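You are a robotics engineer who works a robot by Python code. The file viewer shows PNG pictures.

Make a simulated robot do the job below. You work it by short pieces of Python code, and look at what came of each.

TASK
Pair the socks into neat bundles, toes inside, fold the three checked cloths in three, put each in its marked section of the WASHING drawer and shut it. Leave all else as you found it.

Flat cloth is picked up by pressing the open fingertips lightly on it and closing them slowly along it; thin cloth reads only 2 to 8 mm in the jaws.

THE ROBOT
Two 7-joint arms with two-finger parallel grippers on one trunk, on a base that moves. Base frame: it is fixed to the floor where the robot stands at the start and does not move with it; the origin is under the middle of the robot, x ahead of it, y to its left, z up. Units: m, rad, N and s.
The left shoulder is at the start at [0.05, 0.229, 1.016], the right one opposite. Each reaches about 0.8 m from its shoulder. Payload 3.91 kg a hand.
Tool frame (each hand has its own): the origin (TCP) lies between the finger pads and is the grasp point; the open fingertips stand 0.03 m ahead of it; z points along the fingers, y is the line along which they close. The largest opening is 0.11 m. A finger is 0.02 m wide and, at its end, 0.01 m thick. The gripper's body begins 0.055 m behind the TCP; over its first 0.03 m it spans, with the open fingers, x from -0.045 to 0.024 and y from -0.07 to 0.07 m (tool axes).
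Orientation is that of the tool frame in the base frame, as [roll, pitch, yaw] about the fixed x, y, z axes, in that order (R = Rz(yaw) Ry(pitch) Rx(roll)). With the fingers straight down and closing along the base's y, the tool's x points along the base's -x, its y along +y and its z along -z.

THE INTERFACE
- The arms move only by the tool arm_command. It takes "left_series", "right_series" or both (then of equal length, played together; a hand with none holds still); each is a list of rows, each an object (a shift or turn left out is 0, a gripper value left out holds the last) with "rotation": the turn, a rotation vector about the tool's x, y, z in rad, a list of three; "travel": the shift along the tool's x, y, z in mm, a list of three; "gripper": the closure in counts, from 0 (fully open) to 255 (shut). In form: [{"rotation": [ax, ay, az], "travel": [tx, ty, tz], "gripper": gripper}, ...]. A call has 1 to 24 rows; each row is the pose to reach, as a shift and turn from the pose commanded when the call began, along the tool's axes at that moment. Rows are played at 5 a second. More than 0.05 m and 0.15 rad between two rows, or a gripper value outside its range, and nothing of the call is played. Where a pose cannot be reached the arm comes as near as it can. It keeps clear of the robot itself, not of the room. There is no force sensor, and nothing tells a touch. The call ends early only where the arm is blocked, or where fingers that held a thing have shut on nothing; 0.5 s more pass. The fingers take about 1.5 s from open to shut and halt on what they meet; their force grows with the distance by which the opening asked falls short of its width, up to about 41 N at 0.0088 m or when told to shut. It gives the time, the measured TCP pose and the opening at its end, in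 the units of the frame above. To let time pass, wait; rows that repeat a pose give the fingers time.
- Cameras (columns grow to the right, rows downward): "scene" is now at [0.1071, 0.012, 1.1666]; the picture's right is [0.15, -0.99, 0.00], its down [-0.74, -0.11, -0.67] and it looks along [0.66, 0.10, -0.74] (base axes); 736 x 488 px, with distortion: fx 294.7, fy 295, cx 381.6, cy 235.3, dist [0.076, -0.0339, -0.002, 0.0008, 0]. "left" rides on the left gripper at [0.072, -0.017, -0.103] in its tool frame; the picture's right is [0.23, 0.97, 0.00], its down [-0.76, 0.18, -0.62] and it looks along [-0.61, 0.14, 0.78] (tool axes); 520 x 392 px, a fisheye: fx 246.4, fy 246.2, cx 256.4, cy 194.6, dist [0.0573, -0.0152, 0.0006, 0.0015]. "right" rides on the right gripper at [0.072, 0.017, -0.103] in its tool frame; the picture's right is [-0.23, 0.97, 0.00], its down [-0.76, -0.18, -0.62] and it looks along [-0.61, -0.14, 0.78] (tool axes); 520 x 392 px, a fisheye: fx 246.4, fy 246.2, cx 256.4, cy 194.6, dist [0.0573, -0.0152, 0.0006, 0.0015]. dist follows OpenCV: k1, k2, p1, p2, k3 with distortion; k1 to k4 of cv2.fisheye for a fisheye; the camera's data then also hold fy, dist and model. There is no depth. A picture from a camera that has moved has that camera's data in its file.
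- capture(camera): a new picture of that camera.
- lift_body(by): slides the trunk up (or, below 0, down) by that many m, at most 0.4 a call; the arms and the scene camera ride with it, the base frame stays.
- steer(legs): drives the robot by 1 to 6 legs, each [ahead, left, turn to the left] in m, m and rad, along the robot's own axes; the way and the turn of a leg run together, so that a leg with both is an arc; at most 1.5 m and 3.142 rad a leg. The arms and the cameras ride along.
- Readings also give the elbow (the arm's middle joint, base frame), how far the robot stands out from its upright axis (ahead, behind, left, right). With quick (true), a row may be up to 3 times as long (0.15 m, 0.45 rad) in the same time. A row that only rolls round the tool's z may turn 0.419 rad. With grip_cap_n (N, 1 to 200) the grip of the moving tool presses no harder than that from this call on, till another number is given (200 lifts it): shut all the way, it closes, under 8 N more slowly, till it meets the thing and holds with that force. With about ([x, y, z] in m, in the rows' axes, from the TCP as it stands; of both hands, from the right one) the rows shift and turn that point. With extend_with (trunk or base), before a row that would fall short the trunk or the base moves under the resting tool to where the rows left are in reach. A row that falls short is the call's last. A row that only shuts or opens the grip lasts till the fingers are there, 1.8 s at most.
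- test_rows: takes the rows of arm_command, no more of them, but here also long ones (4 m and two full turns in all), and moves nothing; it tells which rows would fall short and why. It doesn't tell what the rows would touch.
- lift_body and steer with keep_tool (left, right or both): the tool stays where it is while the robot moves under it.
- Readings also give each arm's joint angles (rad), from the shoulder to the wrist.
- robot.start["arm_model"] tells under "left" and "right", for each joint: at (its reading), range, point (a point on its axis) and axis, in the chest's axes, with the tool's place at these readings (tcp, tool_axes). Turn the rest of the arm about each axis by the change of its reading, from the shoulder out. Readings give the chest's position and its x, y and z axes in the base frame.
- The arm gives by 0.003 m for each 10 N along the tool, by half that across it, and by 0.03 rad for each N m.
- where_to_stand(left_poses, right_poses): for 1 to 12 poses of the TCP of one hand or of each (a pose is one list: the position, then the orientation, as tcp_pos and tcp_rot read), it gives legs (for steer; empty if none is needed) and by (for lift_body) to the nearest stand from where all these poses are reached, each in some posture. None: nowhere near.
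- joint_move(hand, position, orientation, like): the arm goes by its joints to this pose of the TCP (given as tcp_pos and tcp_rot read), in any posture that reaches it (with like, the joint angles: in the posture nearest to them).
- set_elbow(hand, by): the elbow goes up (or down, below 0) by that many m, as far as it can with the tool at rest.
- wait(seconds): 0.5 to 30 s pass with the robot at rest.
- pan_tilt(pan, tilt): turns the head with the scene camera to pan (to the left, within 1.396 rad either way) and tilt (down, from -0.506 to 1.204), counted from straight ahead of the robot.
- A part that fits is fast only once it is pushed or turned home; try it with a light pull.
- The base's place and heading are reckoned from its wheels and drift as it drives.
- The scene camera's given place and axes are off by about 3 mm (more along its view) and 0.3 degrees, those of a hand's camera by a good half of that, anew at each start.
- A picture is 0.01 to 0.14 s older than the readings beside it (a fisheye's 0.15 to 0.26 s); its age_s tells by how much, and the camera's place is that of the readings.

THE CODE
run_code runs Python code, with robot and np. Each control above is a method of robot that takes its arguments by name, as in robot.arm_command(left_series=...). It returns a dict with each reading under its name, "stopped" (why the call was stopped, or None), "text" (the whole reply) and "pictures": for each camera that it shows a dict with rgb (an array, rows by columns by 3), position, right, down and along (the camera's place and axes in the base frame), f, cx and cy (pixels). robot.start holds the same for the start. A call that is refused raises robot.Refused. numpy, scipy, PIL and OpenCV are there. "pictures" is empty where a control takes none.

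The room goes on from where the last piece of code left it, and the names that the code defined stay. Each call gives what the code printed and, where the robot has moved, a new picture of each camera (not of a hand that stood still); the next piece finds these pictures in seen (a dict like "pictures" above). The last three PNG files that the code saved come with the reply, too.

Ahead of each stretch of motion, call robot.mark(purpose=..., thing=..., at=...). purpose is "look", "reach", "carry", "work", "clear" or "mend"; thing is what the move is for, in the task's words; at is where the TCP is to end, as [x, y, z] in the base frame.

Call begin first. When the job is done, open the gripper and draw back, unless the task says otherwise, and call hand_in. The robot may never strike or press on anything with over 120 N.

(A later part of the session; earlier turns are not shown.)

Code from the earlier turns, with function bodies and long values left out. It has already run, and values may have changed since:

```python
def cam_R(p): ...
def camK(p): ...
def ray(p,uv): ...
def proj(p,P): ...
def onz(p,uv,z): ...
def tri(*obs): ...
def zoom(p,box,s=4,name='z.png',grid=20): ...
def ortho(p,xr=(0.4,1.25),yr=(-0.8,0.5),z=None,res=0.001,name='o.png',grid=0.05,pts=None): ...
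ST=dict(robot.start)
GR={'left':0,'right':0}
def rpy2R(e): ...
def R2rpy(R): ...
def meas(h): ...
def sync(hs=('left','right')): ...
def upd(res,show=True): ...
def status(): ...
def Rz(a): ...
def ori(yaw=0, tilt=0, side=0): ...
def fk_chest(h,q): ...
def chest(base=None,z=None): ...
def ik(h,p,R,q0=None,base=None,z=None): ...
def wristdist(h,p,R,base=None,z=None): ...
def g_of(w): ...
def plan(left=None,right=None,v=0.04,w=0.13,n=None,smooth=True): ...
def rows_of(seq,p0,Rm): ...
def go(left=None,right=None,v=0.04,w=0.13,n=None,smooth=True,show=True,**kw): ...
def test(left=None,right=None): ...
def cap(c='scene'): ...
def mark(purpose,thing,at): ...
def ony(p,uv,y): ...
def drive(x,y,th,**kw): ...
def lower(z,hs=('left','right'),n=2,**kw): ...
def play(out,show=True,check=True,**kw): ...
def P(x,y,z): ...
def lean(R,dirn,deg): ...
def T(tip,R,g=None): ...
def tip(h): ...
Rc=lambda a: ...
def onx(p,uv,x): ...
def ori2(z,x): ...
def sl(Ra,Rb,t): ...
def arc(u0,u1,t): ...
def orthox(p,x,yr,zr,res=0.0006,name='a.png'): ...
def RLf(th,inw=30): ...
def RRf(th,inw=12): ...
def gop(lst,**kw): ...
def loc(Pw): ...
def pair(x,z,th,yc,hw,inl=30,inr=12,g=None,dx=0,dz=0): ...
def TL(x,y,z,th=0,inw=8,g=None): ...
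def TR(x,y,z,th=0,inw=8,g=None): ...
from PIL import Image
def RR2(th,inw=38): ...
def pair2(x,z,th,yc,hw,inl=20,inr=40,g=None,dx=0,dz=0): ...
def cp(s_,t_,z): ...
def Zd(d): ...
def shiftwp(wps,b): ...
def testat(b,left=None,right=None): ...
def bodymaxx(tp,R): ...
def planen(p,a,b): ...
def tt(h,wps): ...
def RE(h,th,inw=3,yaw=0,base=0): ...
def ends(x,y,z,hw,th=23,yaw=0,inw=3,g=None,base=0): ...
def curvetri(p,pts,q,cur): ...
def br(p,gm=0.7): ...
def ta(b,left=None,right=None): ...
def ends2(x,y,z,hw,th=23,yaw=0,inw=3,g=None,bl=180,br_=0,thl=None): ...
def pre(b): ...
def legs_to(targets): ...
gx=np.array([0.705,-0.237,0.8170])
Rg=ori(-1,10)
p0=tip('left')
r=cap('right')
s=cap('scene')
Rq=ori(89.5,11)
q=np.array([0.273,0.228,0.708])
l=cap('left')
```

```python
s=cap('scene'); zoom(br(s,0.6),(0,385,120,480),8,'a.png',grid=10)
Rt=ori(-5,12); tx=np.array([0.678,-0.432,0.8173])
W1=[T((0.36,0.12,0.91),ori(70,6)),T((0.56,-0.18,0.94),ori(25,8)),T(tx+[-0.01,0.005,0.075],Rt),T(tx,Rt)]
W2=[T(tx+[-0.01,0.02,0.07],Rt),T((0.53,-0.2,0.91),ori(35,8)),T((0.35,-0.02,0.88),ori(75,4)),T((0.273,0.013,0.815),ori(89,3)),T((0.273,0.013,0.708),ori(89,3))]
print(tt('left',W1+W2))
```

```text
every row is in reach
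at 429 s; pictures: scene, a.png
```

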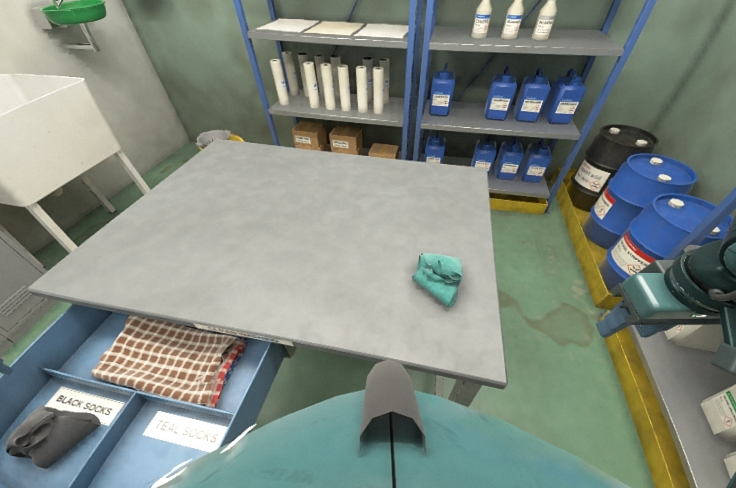

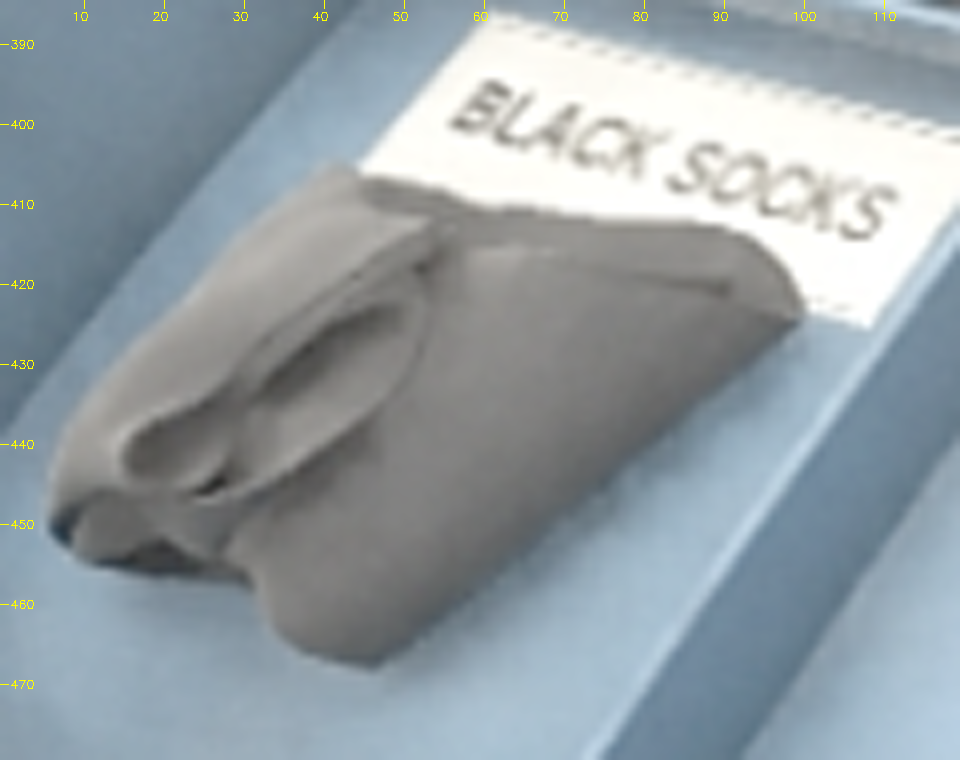

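```python
print('cuff top',tri((l,(292,74)),(s,(15,440))),'cuff right corner',tri((l,(231,40)),(s,(54,411.5))),'far corner',tri((l,(216,100)),(s,(43,405.5))))
mark('reach','teal socks',tx+[0,0,0.09])
go(W1[:2]+[T(tx+[-0.008,0.003,0.058],Rt,0)],v=0.045)
l=cap('left')
a=ortho(l,(0.57,0.77),(-0.52,-0.34),z=0.822,res=0.0003,name=None,grid=0.02); b=ortho(l,(0.57,0.77),(-0.52,-0.34),z=0.842,res=0.0003,name=None,grid=0.02)
Image.fromarray(np.hstack([a[:660,:600],b[:660,:600]])).save('a.png')
```

```text
cuff top (array([0.2551, 0.2226, 0.7617]), [0.0024, 0.0024]) cuff right corner (array([0.3093, 0.2105, 0.7429]), [0.0032, 0.0032]) far corner (array([0.3182, 0.289 , 0.6951]), [0.003, 0.003])
t 433.1 stopped None base [0.1503, -0.4047, 0.184] chest z 1.1875
  left [0.6637, -0.4286, 0.9047] [-3.141, 0.209, 3.052] open 0.1072 err mm [-0.1 -0.1  0.1] elbow [0.4571, -0.1761, 1.109] q [ 1.31 -0.12 -1.52  1.1  -2.01  1.41 -2.17]
  right [0.5263, -0.6904, 0.9601] [-3.138, 0.141, -2.962] open 0.0446 err mm [0.4 0.3 0.4] elbow [0.31, -0.925, 1.1819] q [ 1.98  1.58 -2.14  2.34 -1.79  1.36 -2.36]
at 433 s; pictures: scene, left, a.png
```

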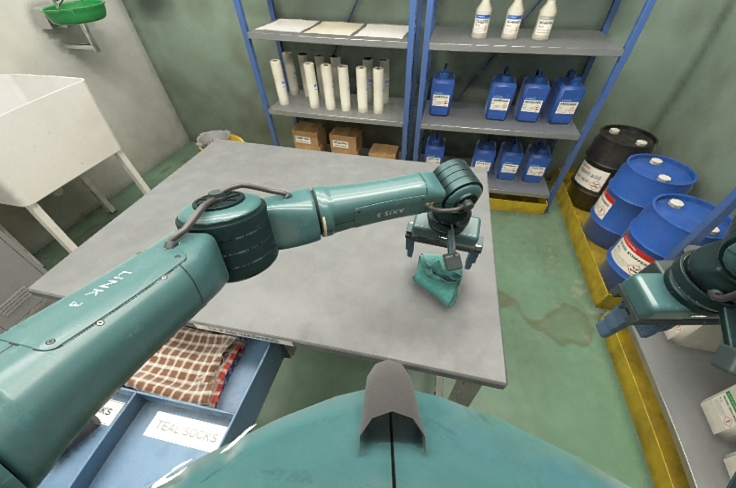

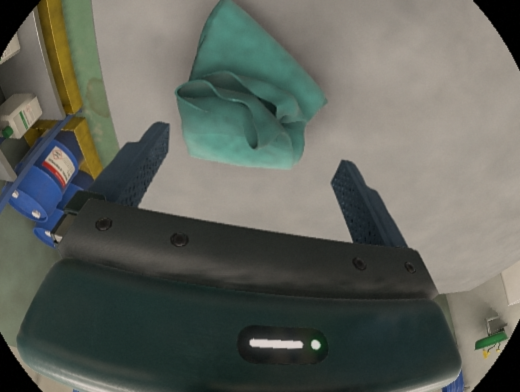

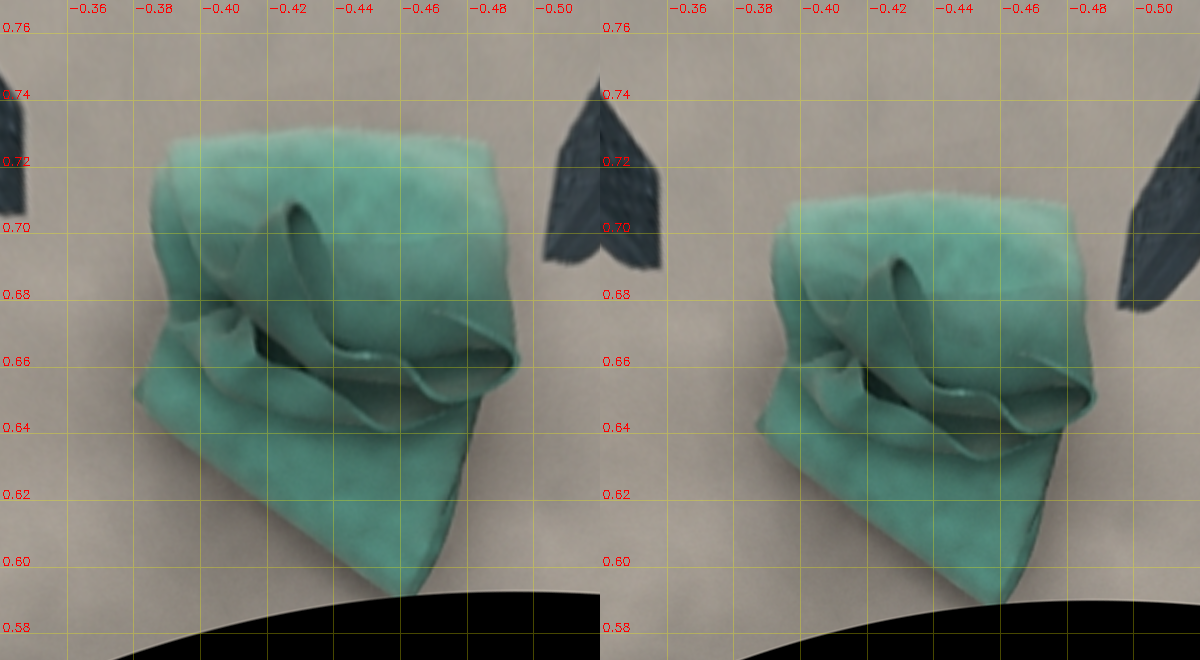

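```python
Rt=ori(-3,11); tx=np.array([0.673,-0.437,0.8180])
mark('reach','teal socks',tx+[0,0,0.03])
go([T(tx+[0,0,0.04],Rt),T(tx+[0,0,0.008],Rt),T(tx,Rt)],v=[0.018,0.018,0.005])
go([T(tx+[0,0,0.001],Rt,255)],n=[1])
mark('carry','teal socks',tx+[0,0,0.06])
go([T(tx+[0,0,0.032],Rt)],n=[3])
l=cap('left'); s=cap('scene'); r=cap('right')
zoom(l,(150,0,370,220),4,'a.png'); zoom(s,(390,215,490,315),8,'b.png'); zoom(r,(370,110,490,260),6,'c.png');
```

```text
t 434.6 stopped None base [0.1503, -0.4046, 0.184] chest z 1.1875
  left [0.6675, -0.4369, 0.8486] [3.14, 0.19, 3.084] open 0.1072 err mm [ 0.2 -0.2  1.2] elbow [0.448, -0.2029, 1.0859] q [ 1.22 -0.2  -1.57  0.92 -2.04  1.31 -2.2 ]
  right [0.5262, -0.6905, 0.96] [-3.138, 0.141, -2.964] open 0.0446 err mm [0.3 0.2 0.3] elbow [0.31, -0.925, 1.1819] q [ 1.98  1.58 -2.14  2.34 -1.79  1.36 -2.36]
t 435.8 stopped None base [0.1503, -0.4047, 0.184] chest z 1.1875
  left [0.6672, -0.437, 0.8484] [-3.14, 0.19, 3.091] open 0.0924 err mm [-0.1 -0.3 -0. ] elbow [0.4481, -0.2021, 1.085] q [ 1.22 -0.2  -1.57  0.92 -2.04  1.31 -2.19]
  right [0.5263, -0.6906, 0.96] [-3.14, 0.141, -2.964] open 0.0446 err mm [0.4 0.1 0.3] elbow [0.31, -0.925, 1.1819] q [ 1.98  1.58 -2.14  2.34 -1.78  1.36 -2.36]
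t 436.9 stopped None base [0.1503, -0.4046, 0.184] chest z 1.1875
  left [0.6672, -0.4364, 0.8798] [-3.14, 0.19, 3.091] open 0.0746 err mm [-0.1  0.3  0.4] elbow [0.4529, -0.1938, 1.1] q [ 1.28 -0.18 -1.55  0.99 -2.01  1.36 -2.17]
  right [0.5263, -0.6905, 0.9599] [-3.14, 0.141, -2.964] open 0.0446 err mm [0.4 0.2 0.2] elbow [0.31, -0.925, 1.1819] q [ 1.98  1.58 -2.14  2.34 -1.78  1.36 -2.36]
at 437 s; pictures: scene, left, a.png, b.png, c.png
```

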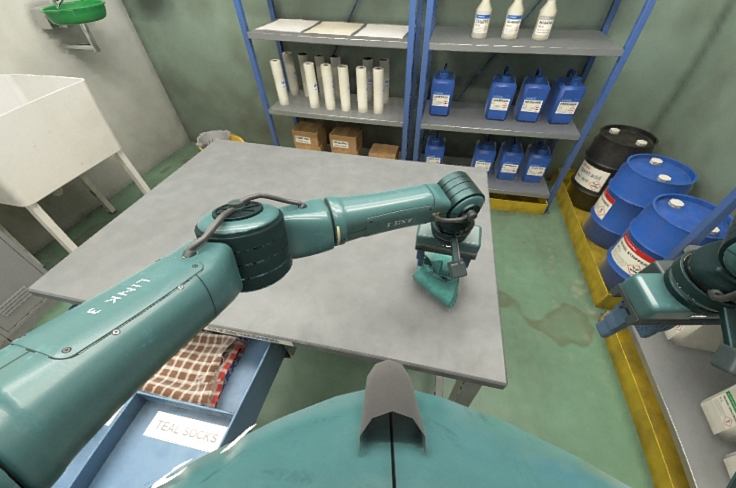

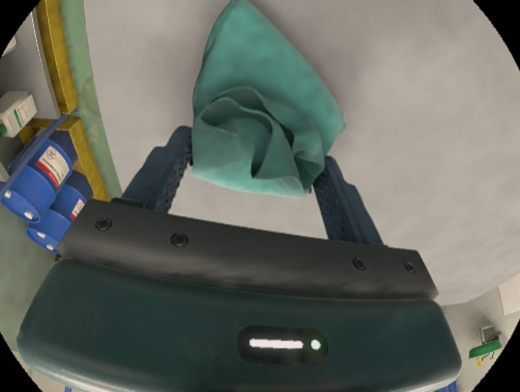

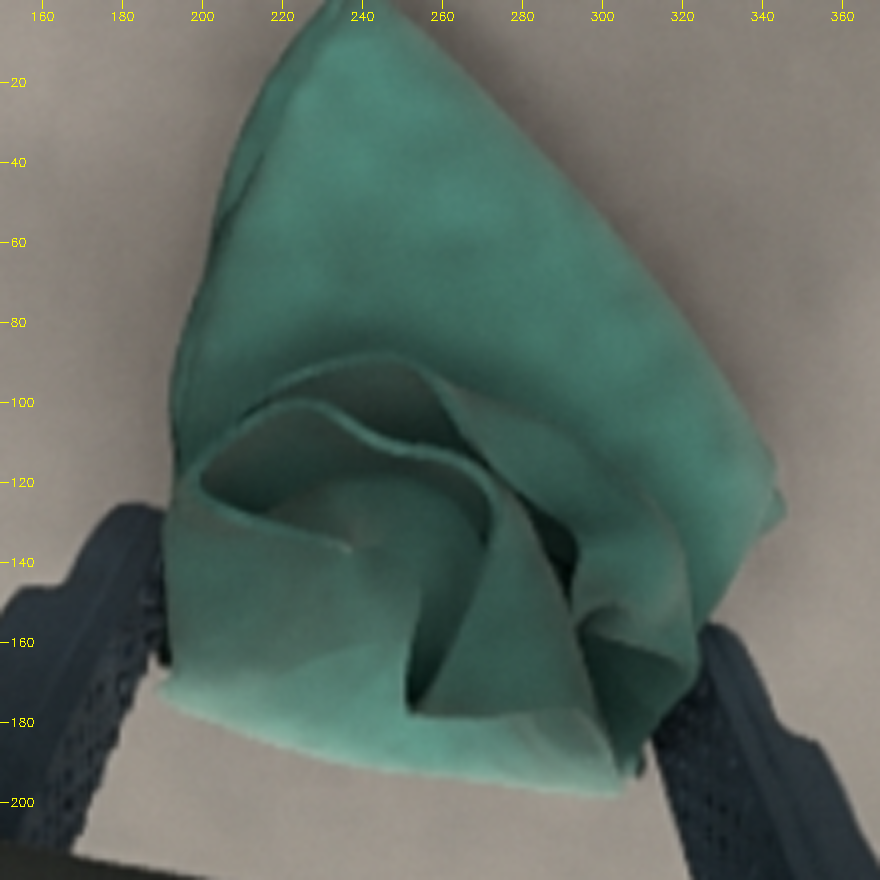

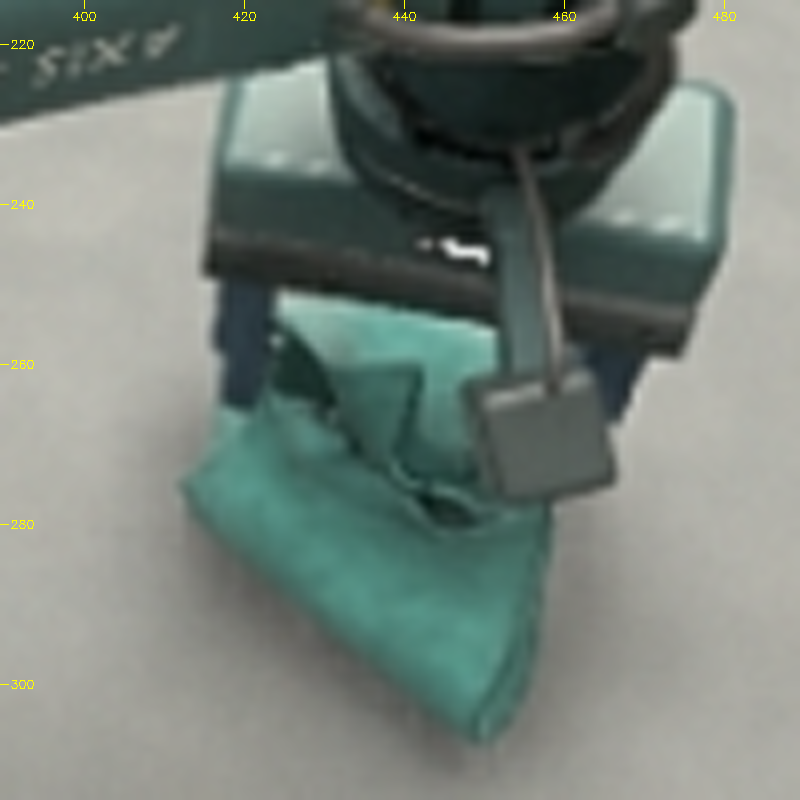

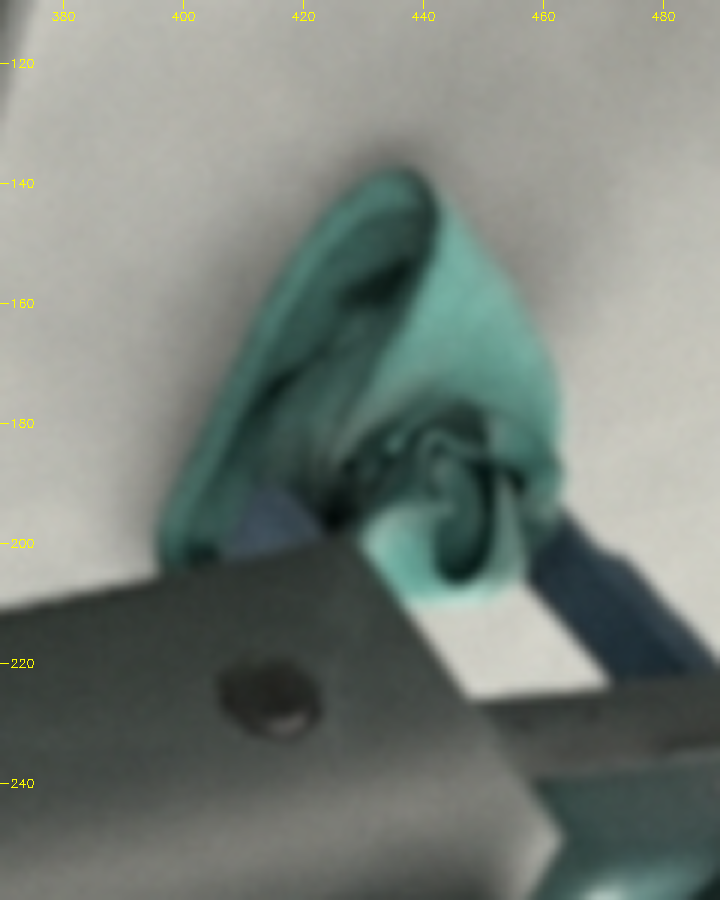

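```python
mark('mend','teal socks',tx+[0,0,0.06])
try:
    go([T(tx+[0,0,0.031],Rt,0)],n=[1],grip_cap_n=200)
except RuntimeError as e: print(e)
l=cap('left'); s=cap('scene'); r=cap('right')
a=ortho(l,(0.57,0.77),(-0.52,-0.34),z=0.822,res=0.0003,name=None,grid=0.02); b=ortho(l,(0.57,0.77),(-0.52,-0.34),z=0.842,res=0.0003,name=None,grid=0.02)
Image.fromarray(np.hstack([a[:660,:600],b[:660,:600]])).save('a.png'); zoom(s,(390,215,490,315),8,'b.png'); zoom(r,(370,110,490,260),6,'c.png');
```

```text
t 437.9 stopped None base [0.1503, -0.4047, 0.184] chest z 1.1875
  left [0.6674, -0.4367, 0.8784] [-3.14, 0.19, 3.091] open 0.1096 err mm [ 0.1  0.  -0. ] elbow [0.453, -0.195, 1.1] q [ 1.27 -0.18 -1.55  0.98 -2.01  1.36 -2.17]
  right [0.5263, -0.6906, 0.9599] [-3.14, 0.141, -2.964] open 0.0446 err mm [0.4 0.1 0.2] elbow [0.31, -0.925, 1.1819] q [ 1.98  1.58 -2.14  2.34 -1.79  1.36 -2.36]
at 438 s; pictures: scene, left, a.png, b.png, c.png
```

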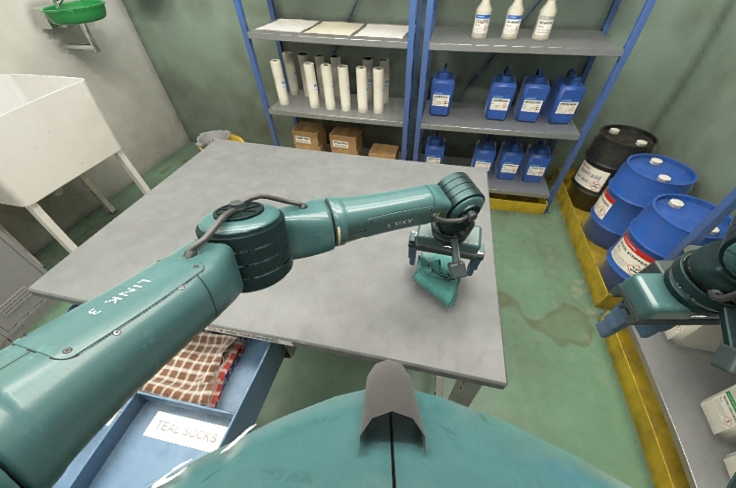

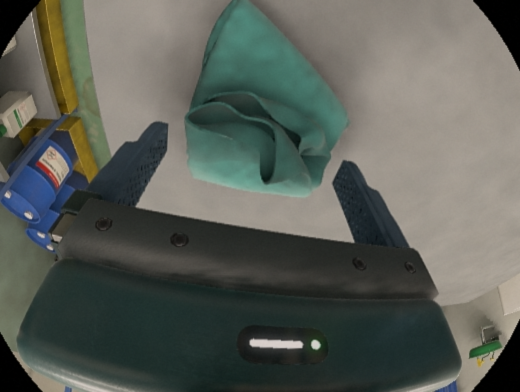

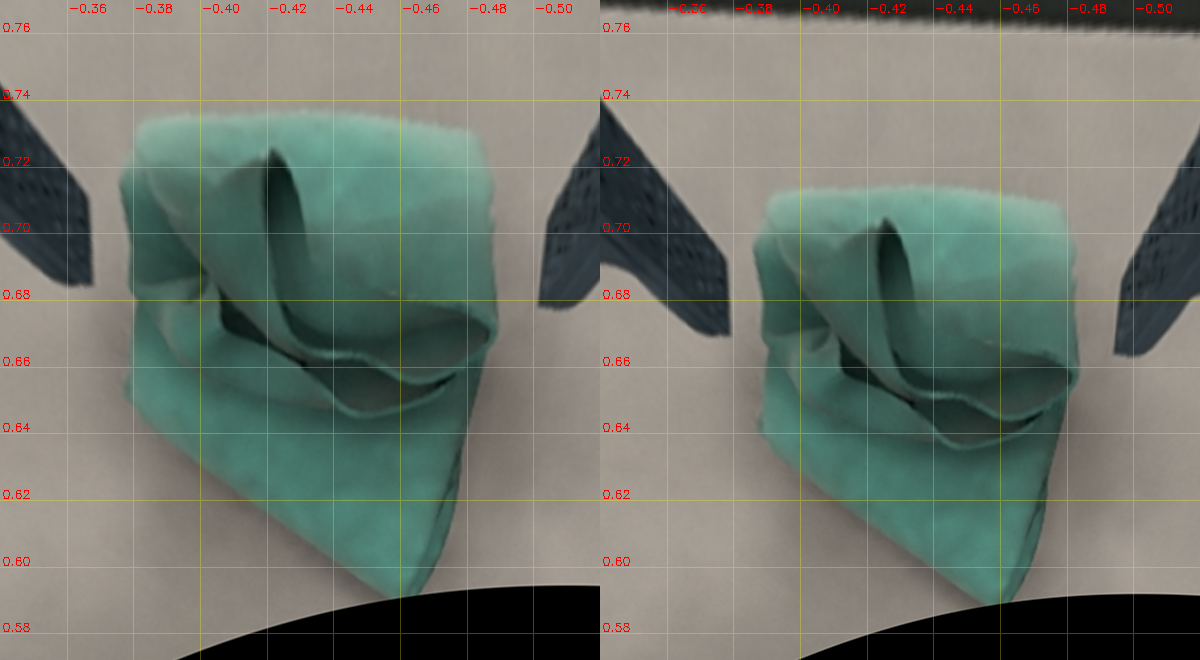

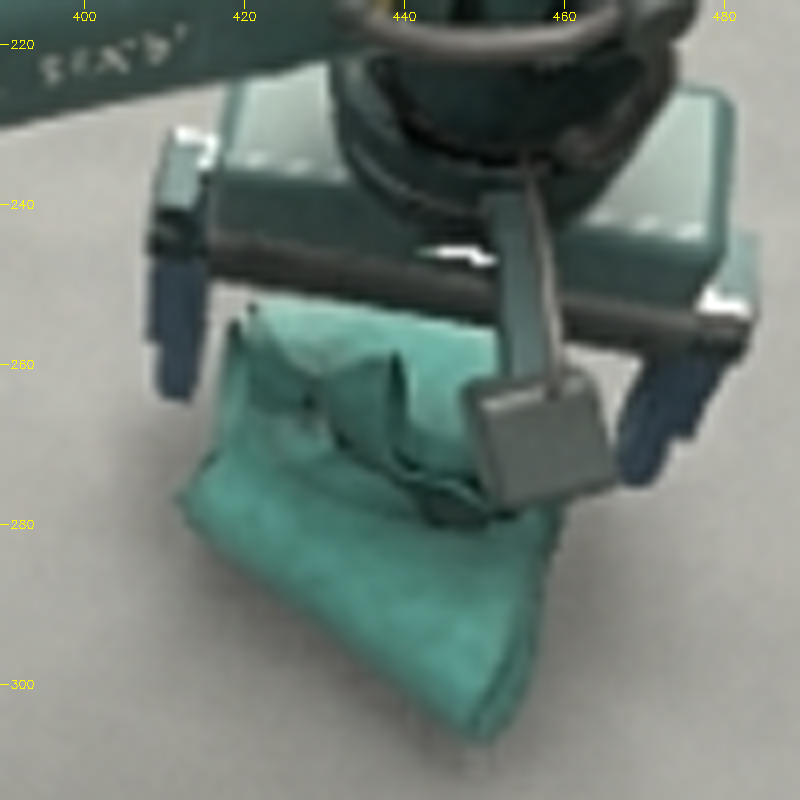

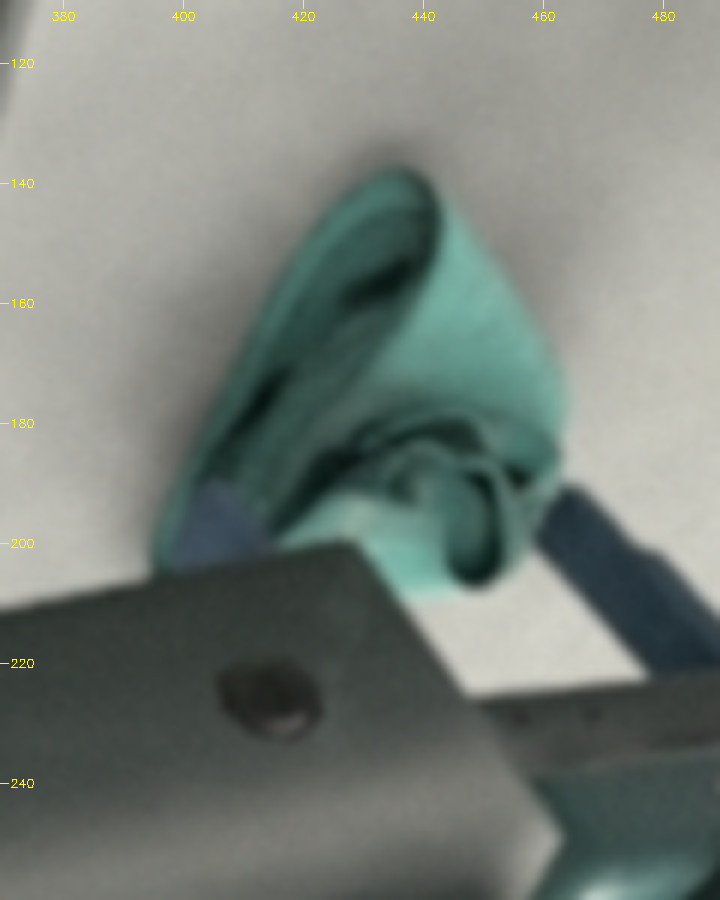

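```python
tx=np.array([0.674,-0.435,0.8183])
mark('mend','teal socks',tx+[0,0,0.03])
go([T(tx+[0,0,0.007],Rt),T(tx,Rt),T(tx+[0,0,0.0005],Rt,255),T(tx+[0,0,0.001],Rt)],n=[2,2,8,2],smooth=False)
if ST['left_opening']<0.035:
    mark('carry','teal socks',tx+[0,0,0.06])
    go([T(tx+[0,0,0.035],Rt)],n=[3])
l=cap('left'); s=cap('scene'); r=cap('right')
zoom(l,(150,0,370,220),4,'a.png'); zoom(s,(390,215,490,315),8,'b.png'); zoom(r,(370,110,490,260),6,'c.png');
```

```text
t 447.5 stopped None base [0.1503, -0.4047, 0.184] chest z 1.1874
  left [0.6683, -0.435, 0.8495] [3.14, 0.189, 3.089] open 0.0175 err mm [ 0.  -0.3  0.8] elbow [0.449, -0.2011, 1.0881] q [ 1.23 -0.2  -1.58  0.92 -2.03  1.31 -2.2 ]
  right [0.5262, -0.6906, 0.9599] [-3.14, 0.141, -2.964] open 0.0446 err mm [0.3 0.1 0.2] elbow [0.31, -0.925, 1.1819] q [ 1.98  1.58 -2.14  2.34 -1.79  1.36 -2.36]
t 448.5 stopped None base [0.1503, -0.4047, 0.184] chest z 1.1863
  left [0.6681, -0.4346, 0.8834] [3.14, 0.189, 3.089] open 0.0175 err mm [-0.2  0.1  0.7] elbow [0.453, -0.193, 1.0988] q [ 1.27 -0.18 -1.52  0.99 -2.02  1.38 -2.18]
  right [0.5263, -0.6905, 0.96] [-3.14, 0.141, -2.964] open 0.0446 err mm [0.4 0.2 0.3] elbow [0.31, -0.9251, 1.181] q [ 1.99  1.59 -2.14  2.34 -1.78  1.37 -2.36]
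at 449 s; pictures: scene, left, a.png, b.png, c.png
```

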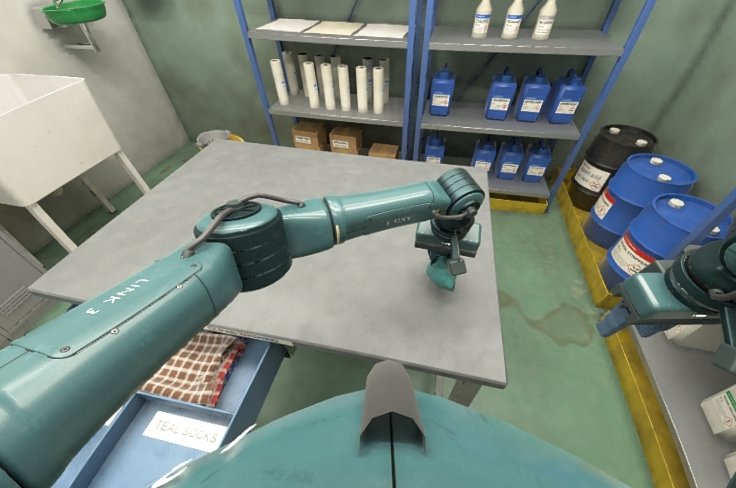

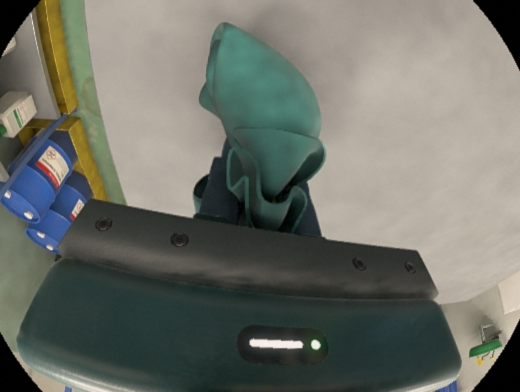

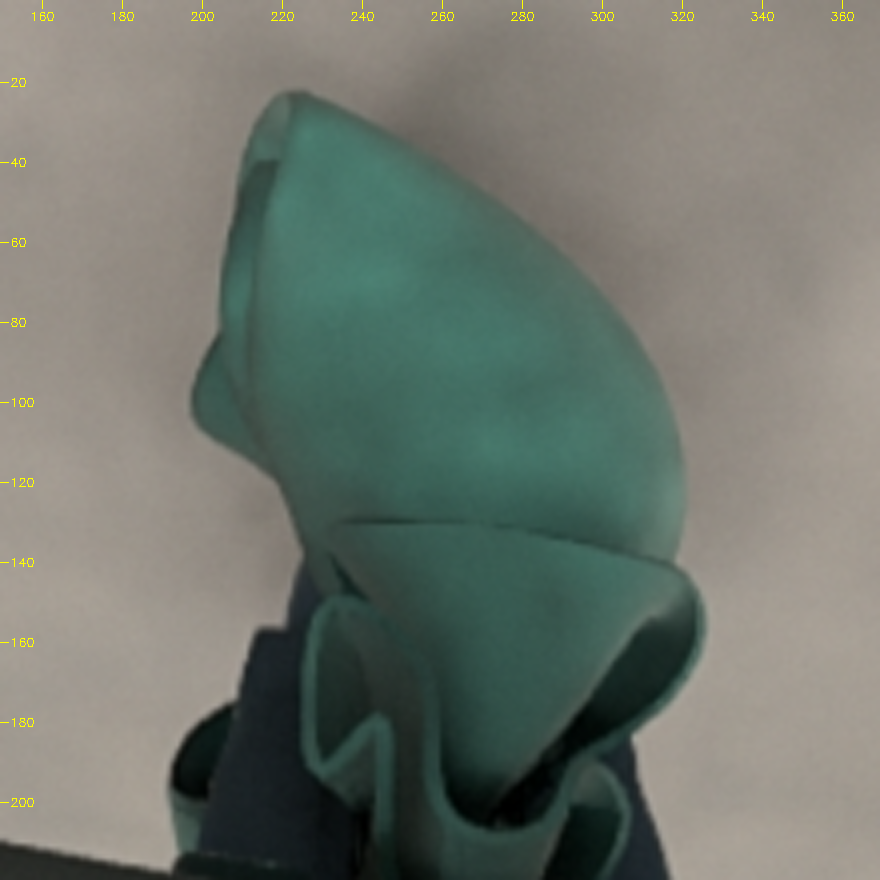

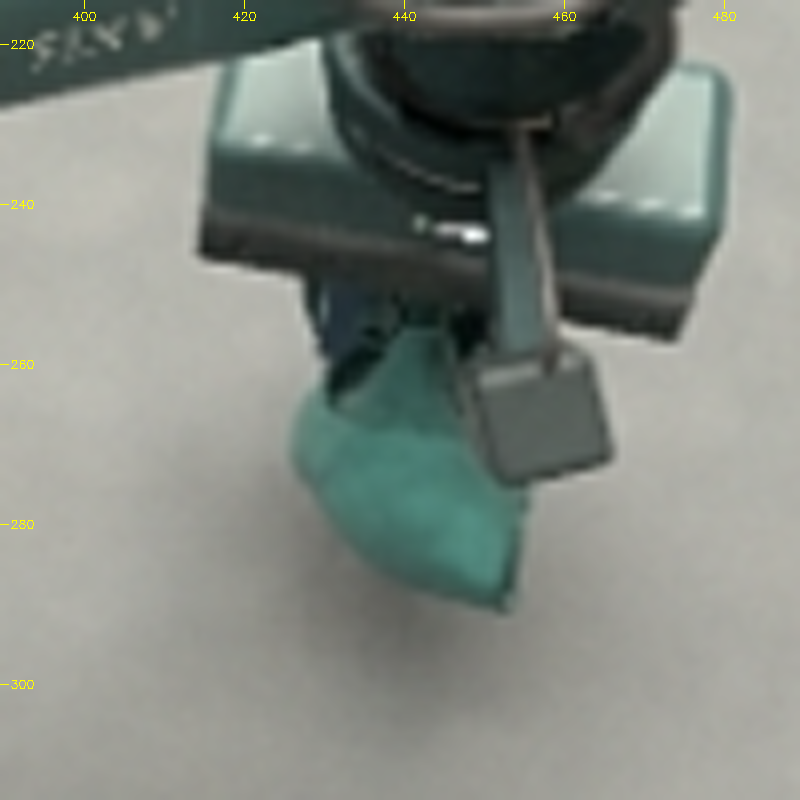

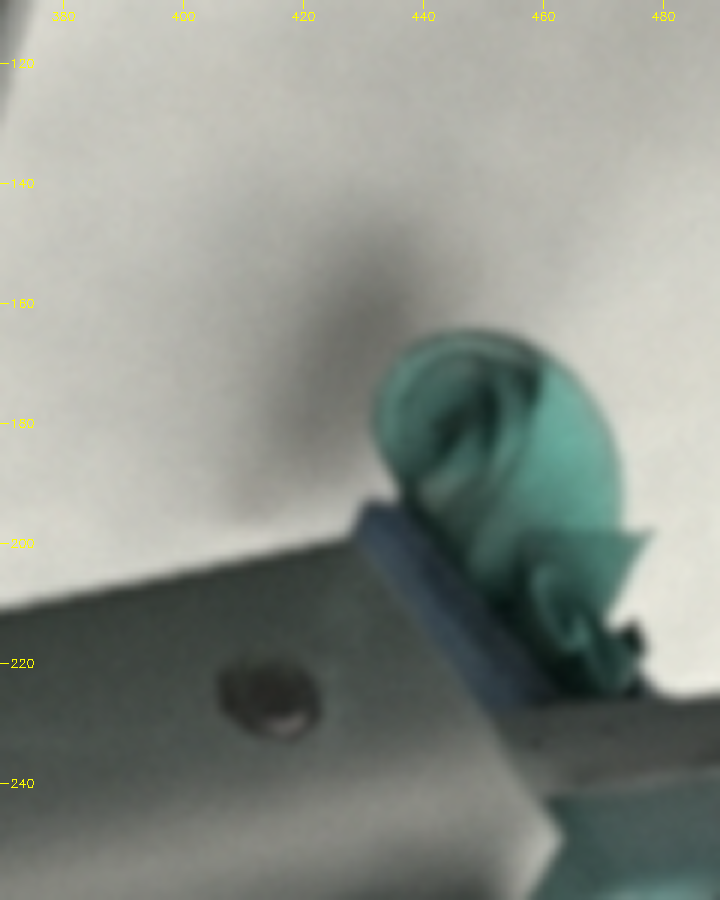

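```python
mark('carry','teal socks',(0.273,0.014,0.83))
go([T((0.645,-0.39,0.895),ori(3,10)),T((0.52,-0.2,0.905),ori(38,8)),T((0.34,-0.025,0.875),ori(77,6)),T((0.275,0.014,0.80),ori(89,5))],v=0.04)
l=cap('left'); s=cap('scene')
ortho(l,(0.12,0.42),(-0.15,0.2),z=0.703,res=0.0005,name='o.png',grid=0.02);
```

```text
t 452.8 stopped None base [0.1503, -0.4047, 0.184] chest z 1.1871
  left [0.2744, 0.0111, 0.8306] [3.14, 0.089, -1.59] open 0.0155 err mm [-0.6 -0.3  0.7] elbow [0.0811, 0.1279, 1.207] q [ 0.75  1.72 -1.6   2.38 -2.26  0.99 -0.87]
  right [0.5264, -0.6906, 0.9599] [-3.14, 0.141, -2.964] open 0.0446 err mm [0.5 0.1 0.2] elbow [0.31, -0.925, 1.182] q [ 1.98  1.59 -2.14  2.34 -1.78  1.36 -2.36]
at 453 s; pictures: scene, left, o.png
```

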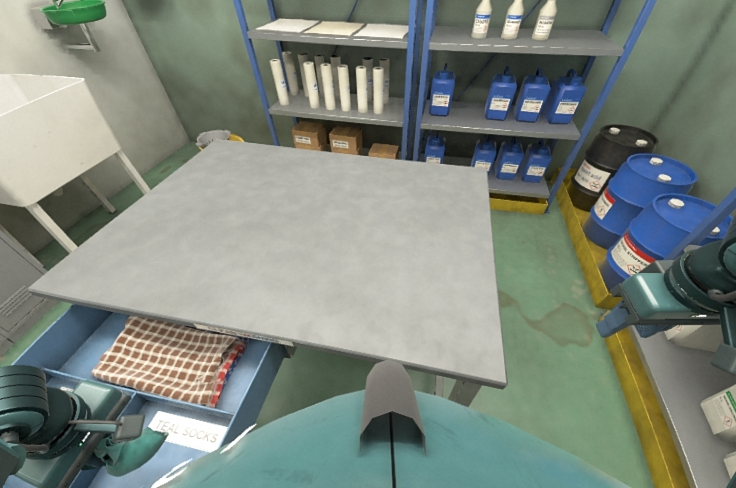

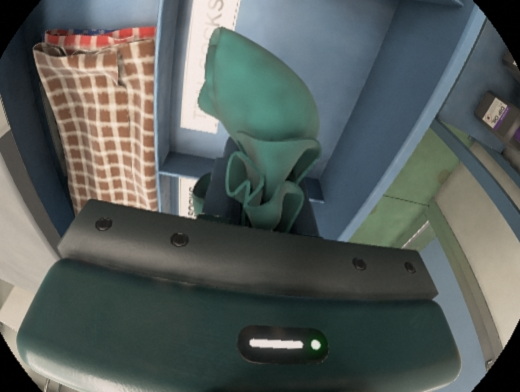

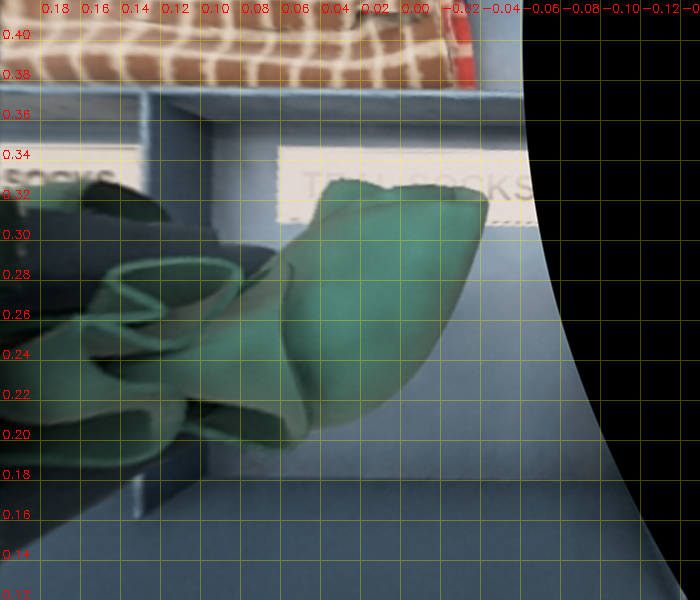

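```python
Rq=ori(89.5,5); q=np.array([0.270,0.006,0.708])
mark('carry','teal socks',q+[0,0,0.03])
go([T(q+[0,0.002,0.03],Rq),T(q,Rq)],v=[0.025,0.01])
mark('clear','teal socks',q+[0,0,0.15])
go([T(q+[0,0,0.001],Rq,g_of(0.108)),T(q+[0,0.002,0.06],Rq),T(q+[0,0.012,0.13],ori(89.5,5))],n=[5,0,0],v=0.025)
l=cap('left'); s=cap('scene'); zoom(br(l,0.7),(130,0,390,220),4,'a.png'); zoom(br(s,0.7),(0,370,240,488),5,'b.png',grid=10);
```

```text
t 454.7 stopped None base [0.1503, -0.4047, 0.184] chest z 1.1871
  left [0.2702, 0.0034, 0.7381] [3.138, 0.087, -1.581] open 0.0155 err mm [0.2 0.  0.2] elbow [0.1259, 0.1341, 1.1459] q [ 0.62  1.48 -1.7   2.15 -2.5   0.87 -0.67]
  right [0.5263, -0.6906, 0.9599] [-3.14, 0.141, -2.964] open 0.0446 err mm [0.4 0.1 0.2] elbow [0.31, -0.925, 1.182] q [ 1.98  1.59 -2.14  2.34 -1.78  1.36 -2.36]
t 458.8 stopped None base [0.1503, -0.4047, 0.184] chest z 1.1878
  left [0.2699, 0.0145, 0.8692] [3.14, 0.087, -1.583] open 0.1072 err mm [-0.1 -0.9  1.3] elbow [0.0541, 0.118, 1.2291] q [ 0.85  1.84 -1.58  2.46 -2.14  1.04 -0.96]
  right [0.5263, -0.6907, 0.9598] [-3.14, 0.141, -2.964] open 0.0446 err mm [0.4 0.  0.1] elbow [0.3098, -0.9249, 1.1829] q [ 1.98  1.58 -2.14  2.34 -1.79  1.36 -2.36]
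at 459 s; pictures: scene, left, a.png, b.png
```

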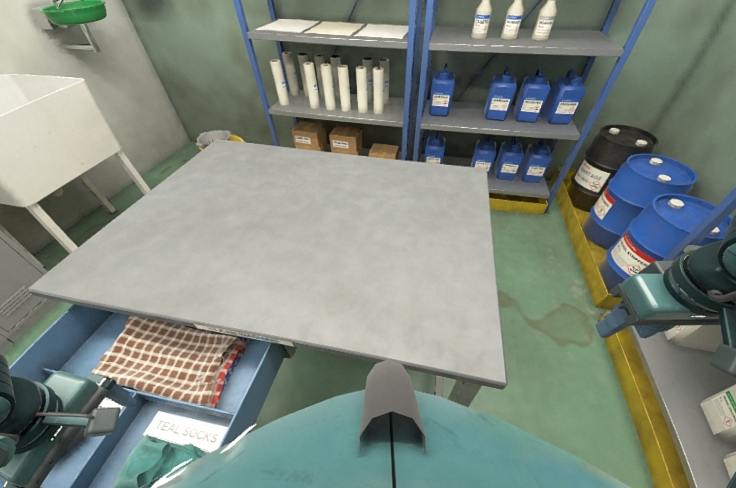

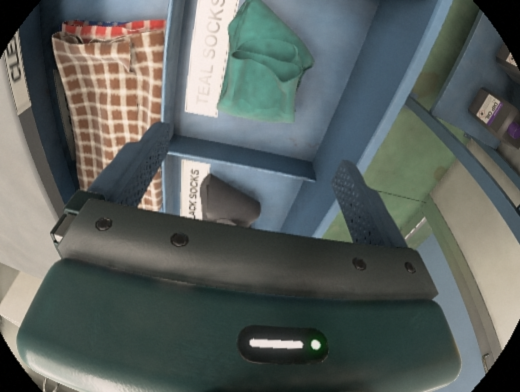

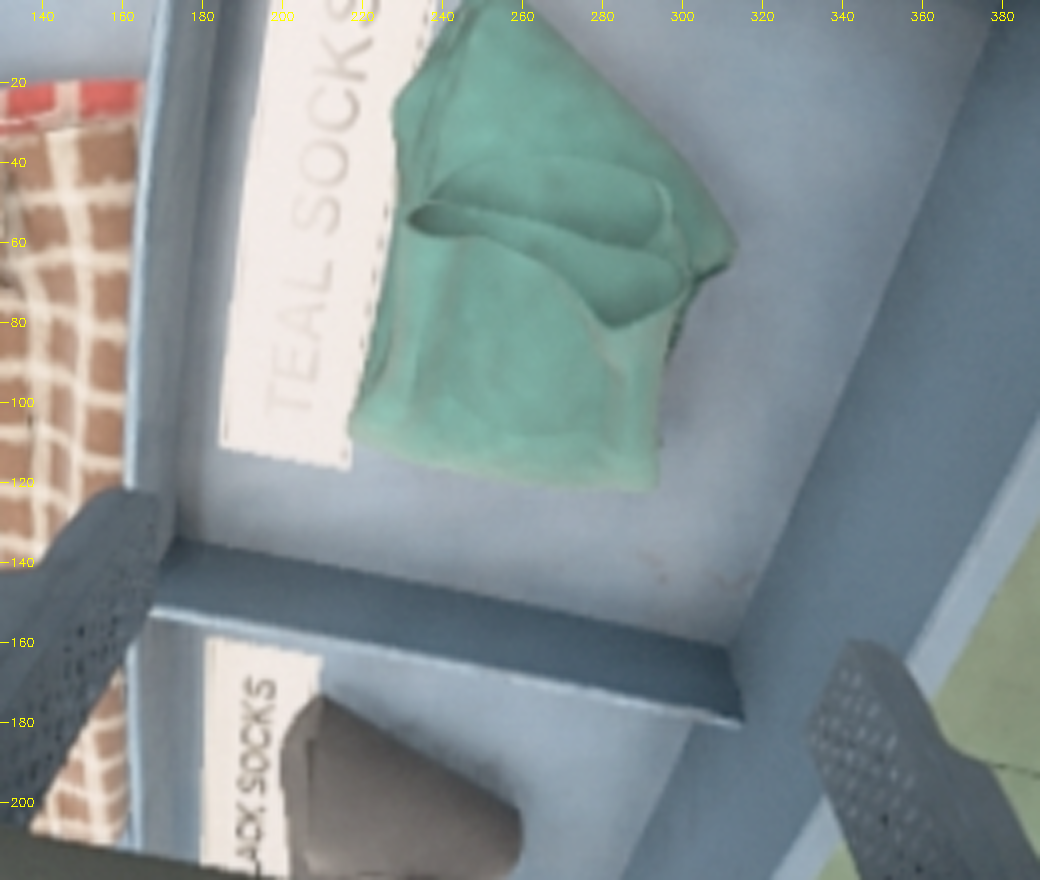

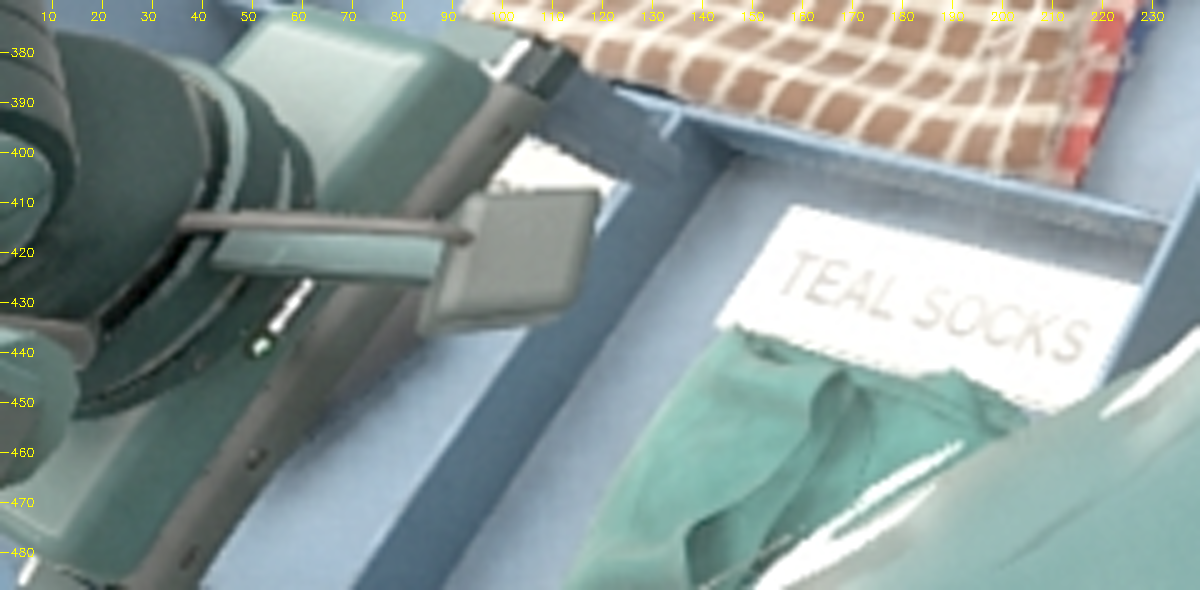

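```python
print('cuff',tri((l,(284,81)),(s,(137.5,479))),tri((l,(232,54)),(s,(168,444))),'far corner',tri((l,(217,106)),(s,(147,435))))
print('panel top inner/outer',[onz(l,uv,0.79).round(4) for uv in ((395,100),(408,103),(367,150),(378,155))])
print('table edge',[onz(l,uv,0.82).round(4) for uv in ((16,110),(50,205))], [onz(s,uv,0.82).round(4) for uv in ((120,311),(200,324),(300,344))])
zoom(br(l,0.7),(330,0,500,240),4,'a.png'); zoom(br(l,0.7),(0,0,130,240),4,'b.png')
for th,y in ((35,0.10),(35,0.05),(30,0.05)):
    R=RLf(th,0)
    print(th,y,tt('left',[T((0.17,y-0.02,0.85),RLf(15,0)),T((0.125,y,0.81),R),T((0.135,y,0.76),R),T((0.25,y,0.76),R),T((0.37,y,0.76),R),T((0.49,y,0.76),R)]))
```

```text
cuff (array([ 0.2553, -0.0085,  0.7547]), [0.0029, 0.0029]) (array([ 0.3042, -0.0179,  0.7418]), [0.0032, 0.0032]) far corner (array([0.3136, 0.0543, 0.699 ]), [0.003, 0.003])
panel top inner/outer [array([[ 0.1693, -0.0292,  0.79  ]]), array([[ 0.1566, -0.0311,  0.79  ]]), array([[0.1705, 0.0212, 0.79  ]]), array([[0.1573, 0.023 , 0.79  ]])]
table edge [array([[0.4734, 0.0199, 0.82  ]]), array([[0.4777, 0.1366, 0.82  ]])] [array([[0.4783, 0.1713, 0.82  ]]), array([[0.4789, 0.0043, 0.82  ]]), array([[ 0.4729, -0.1962,  0.82  ]])]
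35 0.1 every row is in reach
35 0.05 left hand would fall short: row 6 (row 6: joint 1 at its end (1 is at the shoulder); short by 0.05 m and 0.0 rad; another posture of the arm reaches the last pose
30 0.05 left hand would fall short: row 6 (row 6: joint 1 at its end (1 is at the shoulder); short by 0.034 m and 0.0 rad; another posture of the arm reaches the last pose
at 459 s; pictures: scene, a.png, b.png
```

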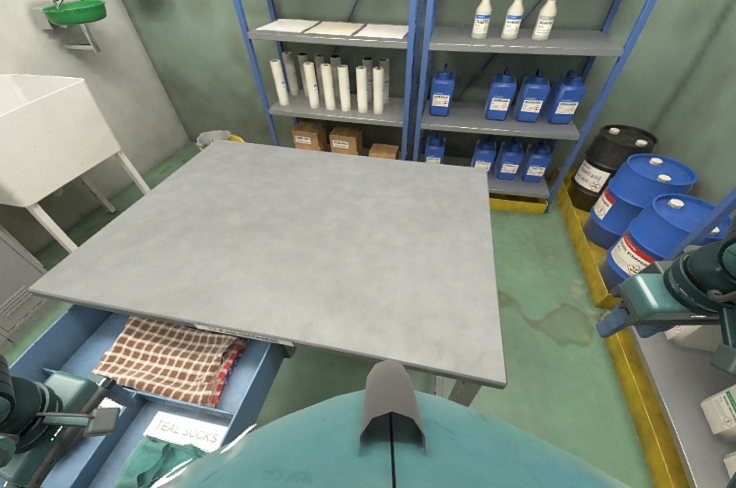

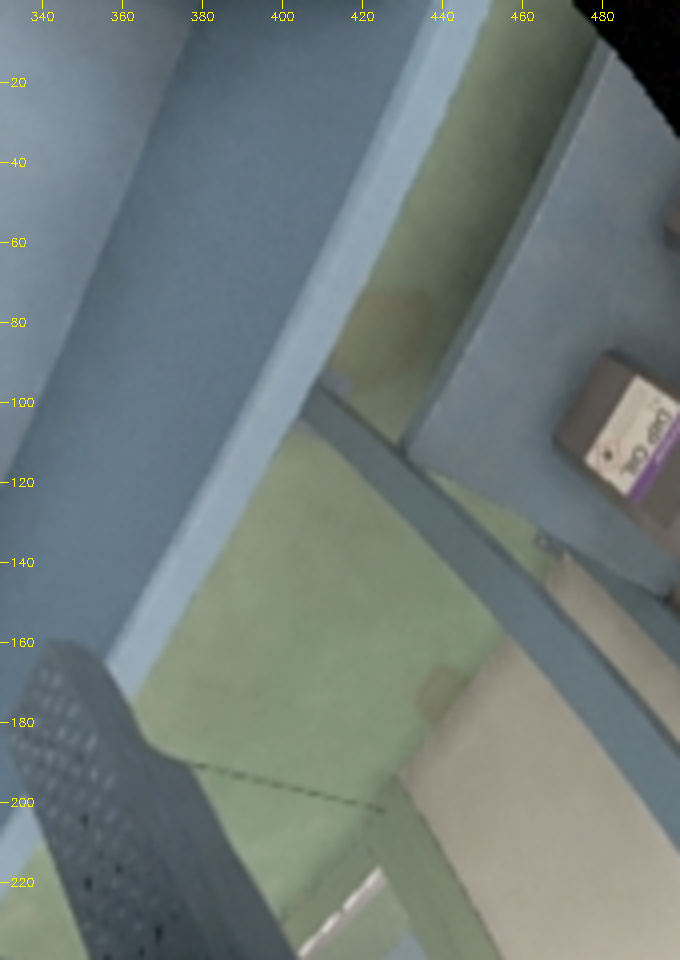

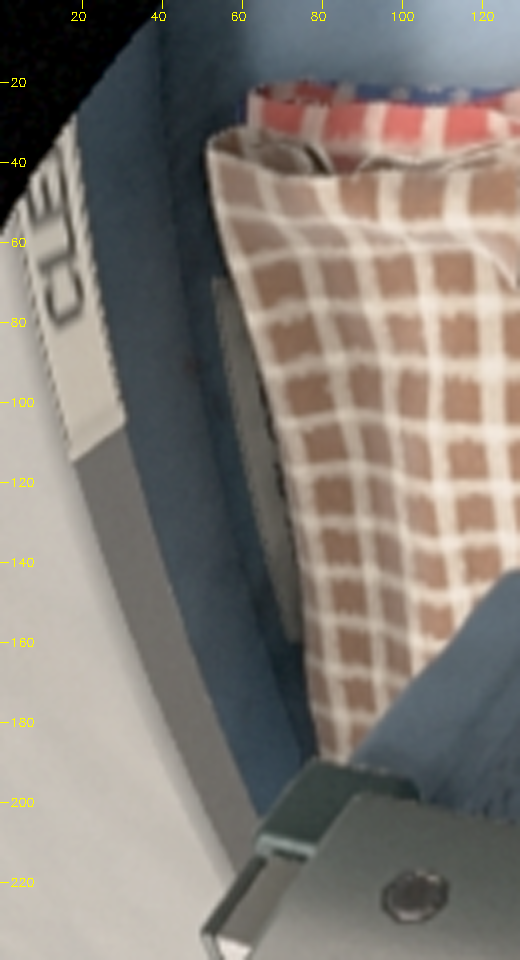

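```python
R=RLf(34,0); y=0.115
print(tt('left',[T((0.17,y-0.03,0.85),RLf(15,0)),T((0.125,y,0.81),R),T((0.135,y,0.762),R),T((0.25,y,0.762),R),T((0.37,y,0.762),R),T((0.495,y,0.762),R)]))
mark('reach','WASHING drawer',(0.12,y,0.787))
go([T((0.18,y-0.035,0.852),RLf(15,0),g_of(0.05)),T((0.128,y,0.815),R,255),T((0.138,y,0.762),R)],v=0.03)
mark('work','WASHING drawer',(0.44,y,0.787))
go([T((0.17,y-0.0005,0.762),R),T((0.455,y-0.004,0.762),R)],v=[0.01,0.02])
l=cap('left'); s=cap('scene'); zoom(br(l,0.7),(130,0,390,220),4,'a.png'); zoom(br(s,0.7),(20,270,320,400),4,'b.png');
```

```text
every row is in reach
t 461.2 stopped None base [0.1503, -0.4046, 0.184] chest z 1.1876
  left [0.1209, 0.1144, 0.7869] [-2.55, -0.002, -1.572] open 0.0 err mm [-0.3 -0.6  0. ] elbow [0.071, 0.1219, 1.24] q [ 0.36  1.82 -2.13  1.84 -1.79 -0.76 -1.7 ]
  right [0.5263, -0.6906, 0.96] [-3.14, 0.141, -2.964] open 0.0446 err mm [0.4 0.1 0.3] elbow [0.3098, -0.9249, 1.1829] q [ 1.98  1.58 -2.14  2.34 -1.79  1.36 -2.36]
t 466.1 stopped None base [0.1502, -0.4047, 0.184] chest z 1.1874
  left [0.4318, 0.1081, 0.7846] [-2.566, -0.009, -1.581] open 0.0 err mm [-6.4 -2.9 -2.3] elbow [0.1749, 0.1367, 1.2012] q [-1.13  1.8   0.12  1.8  -0.2  -0.15 -2.88]
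  right [0.5254, -0.6908, 0.9604] [-3.138, 0.143, -2.964] open 0.0446 err mm [-0.5 -0.1  0.7] elbow [0.3098, -0.9249, 1.1829] q [ 1.98  1.58 -2.14  2.34 -1.79  1.36 -2.36]
at 466 s; pictures: scene, left, a.png, b.png
```

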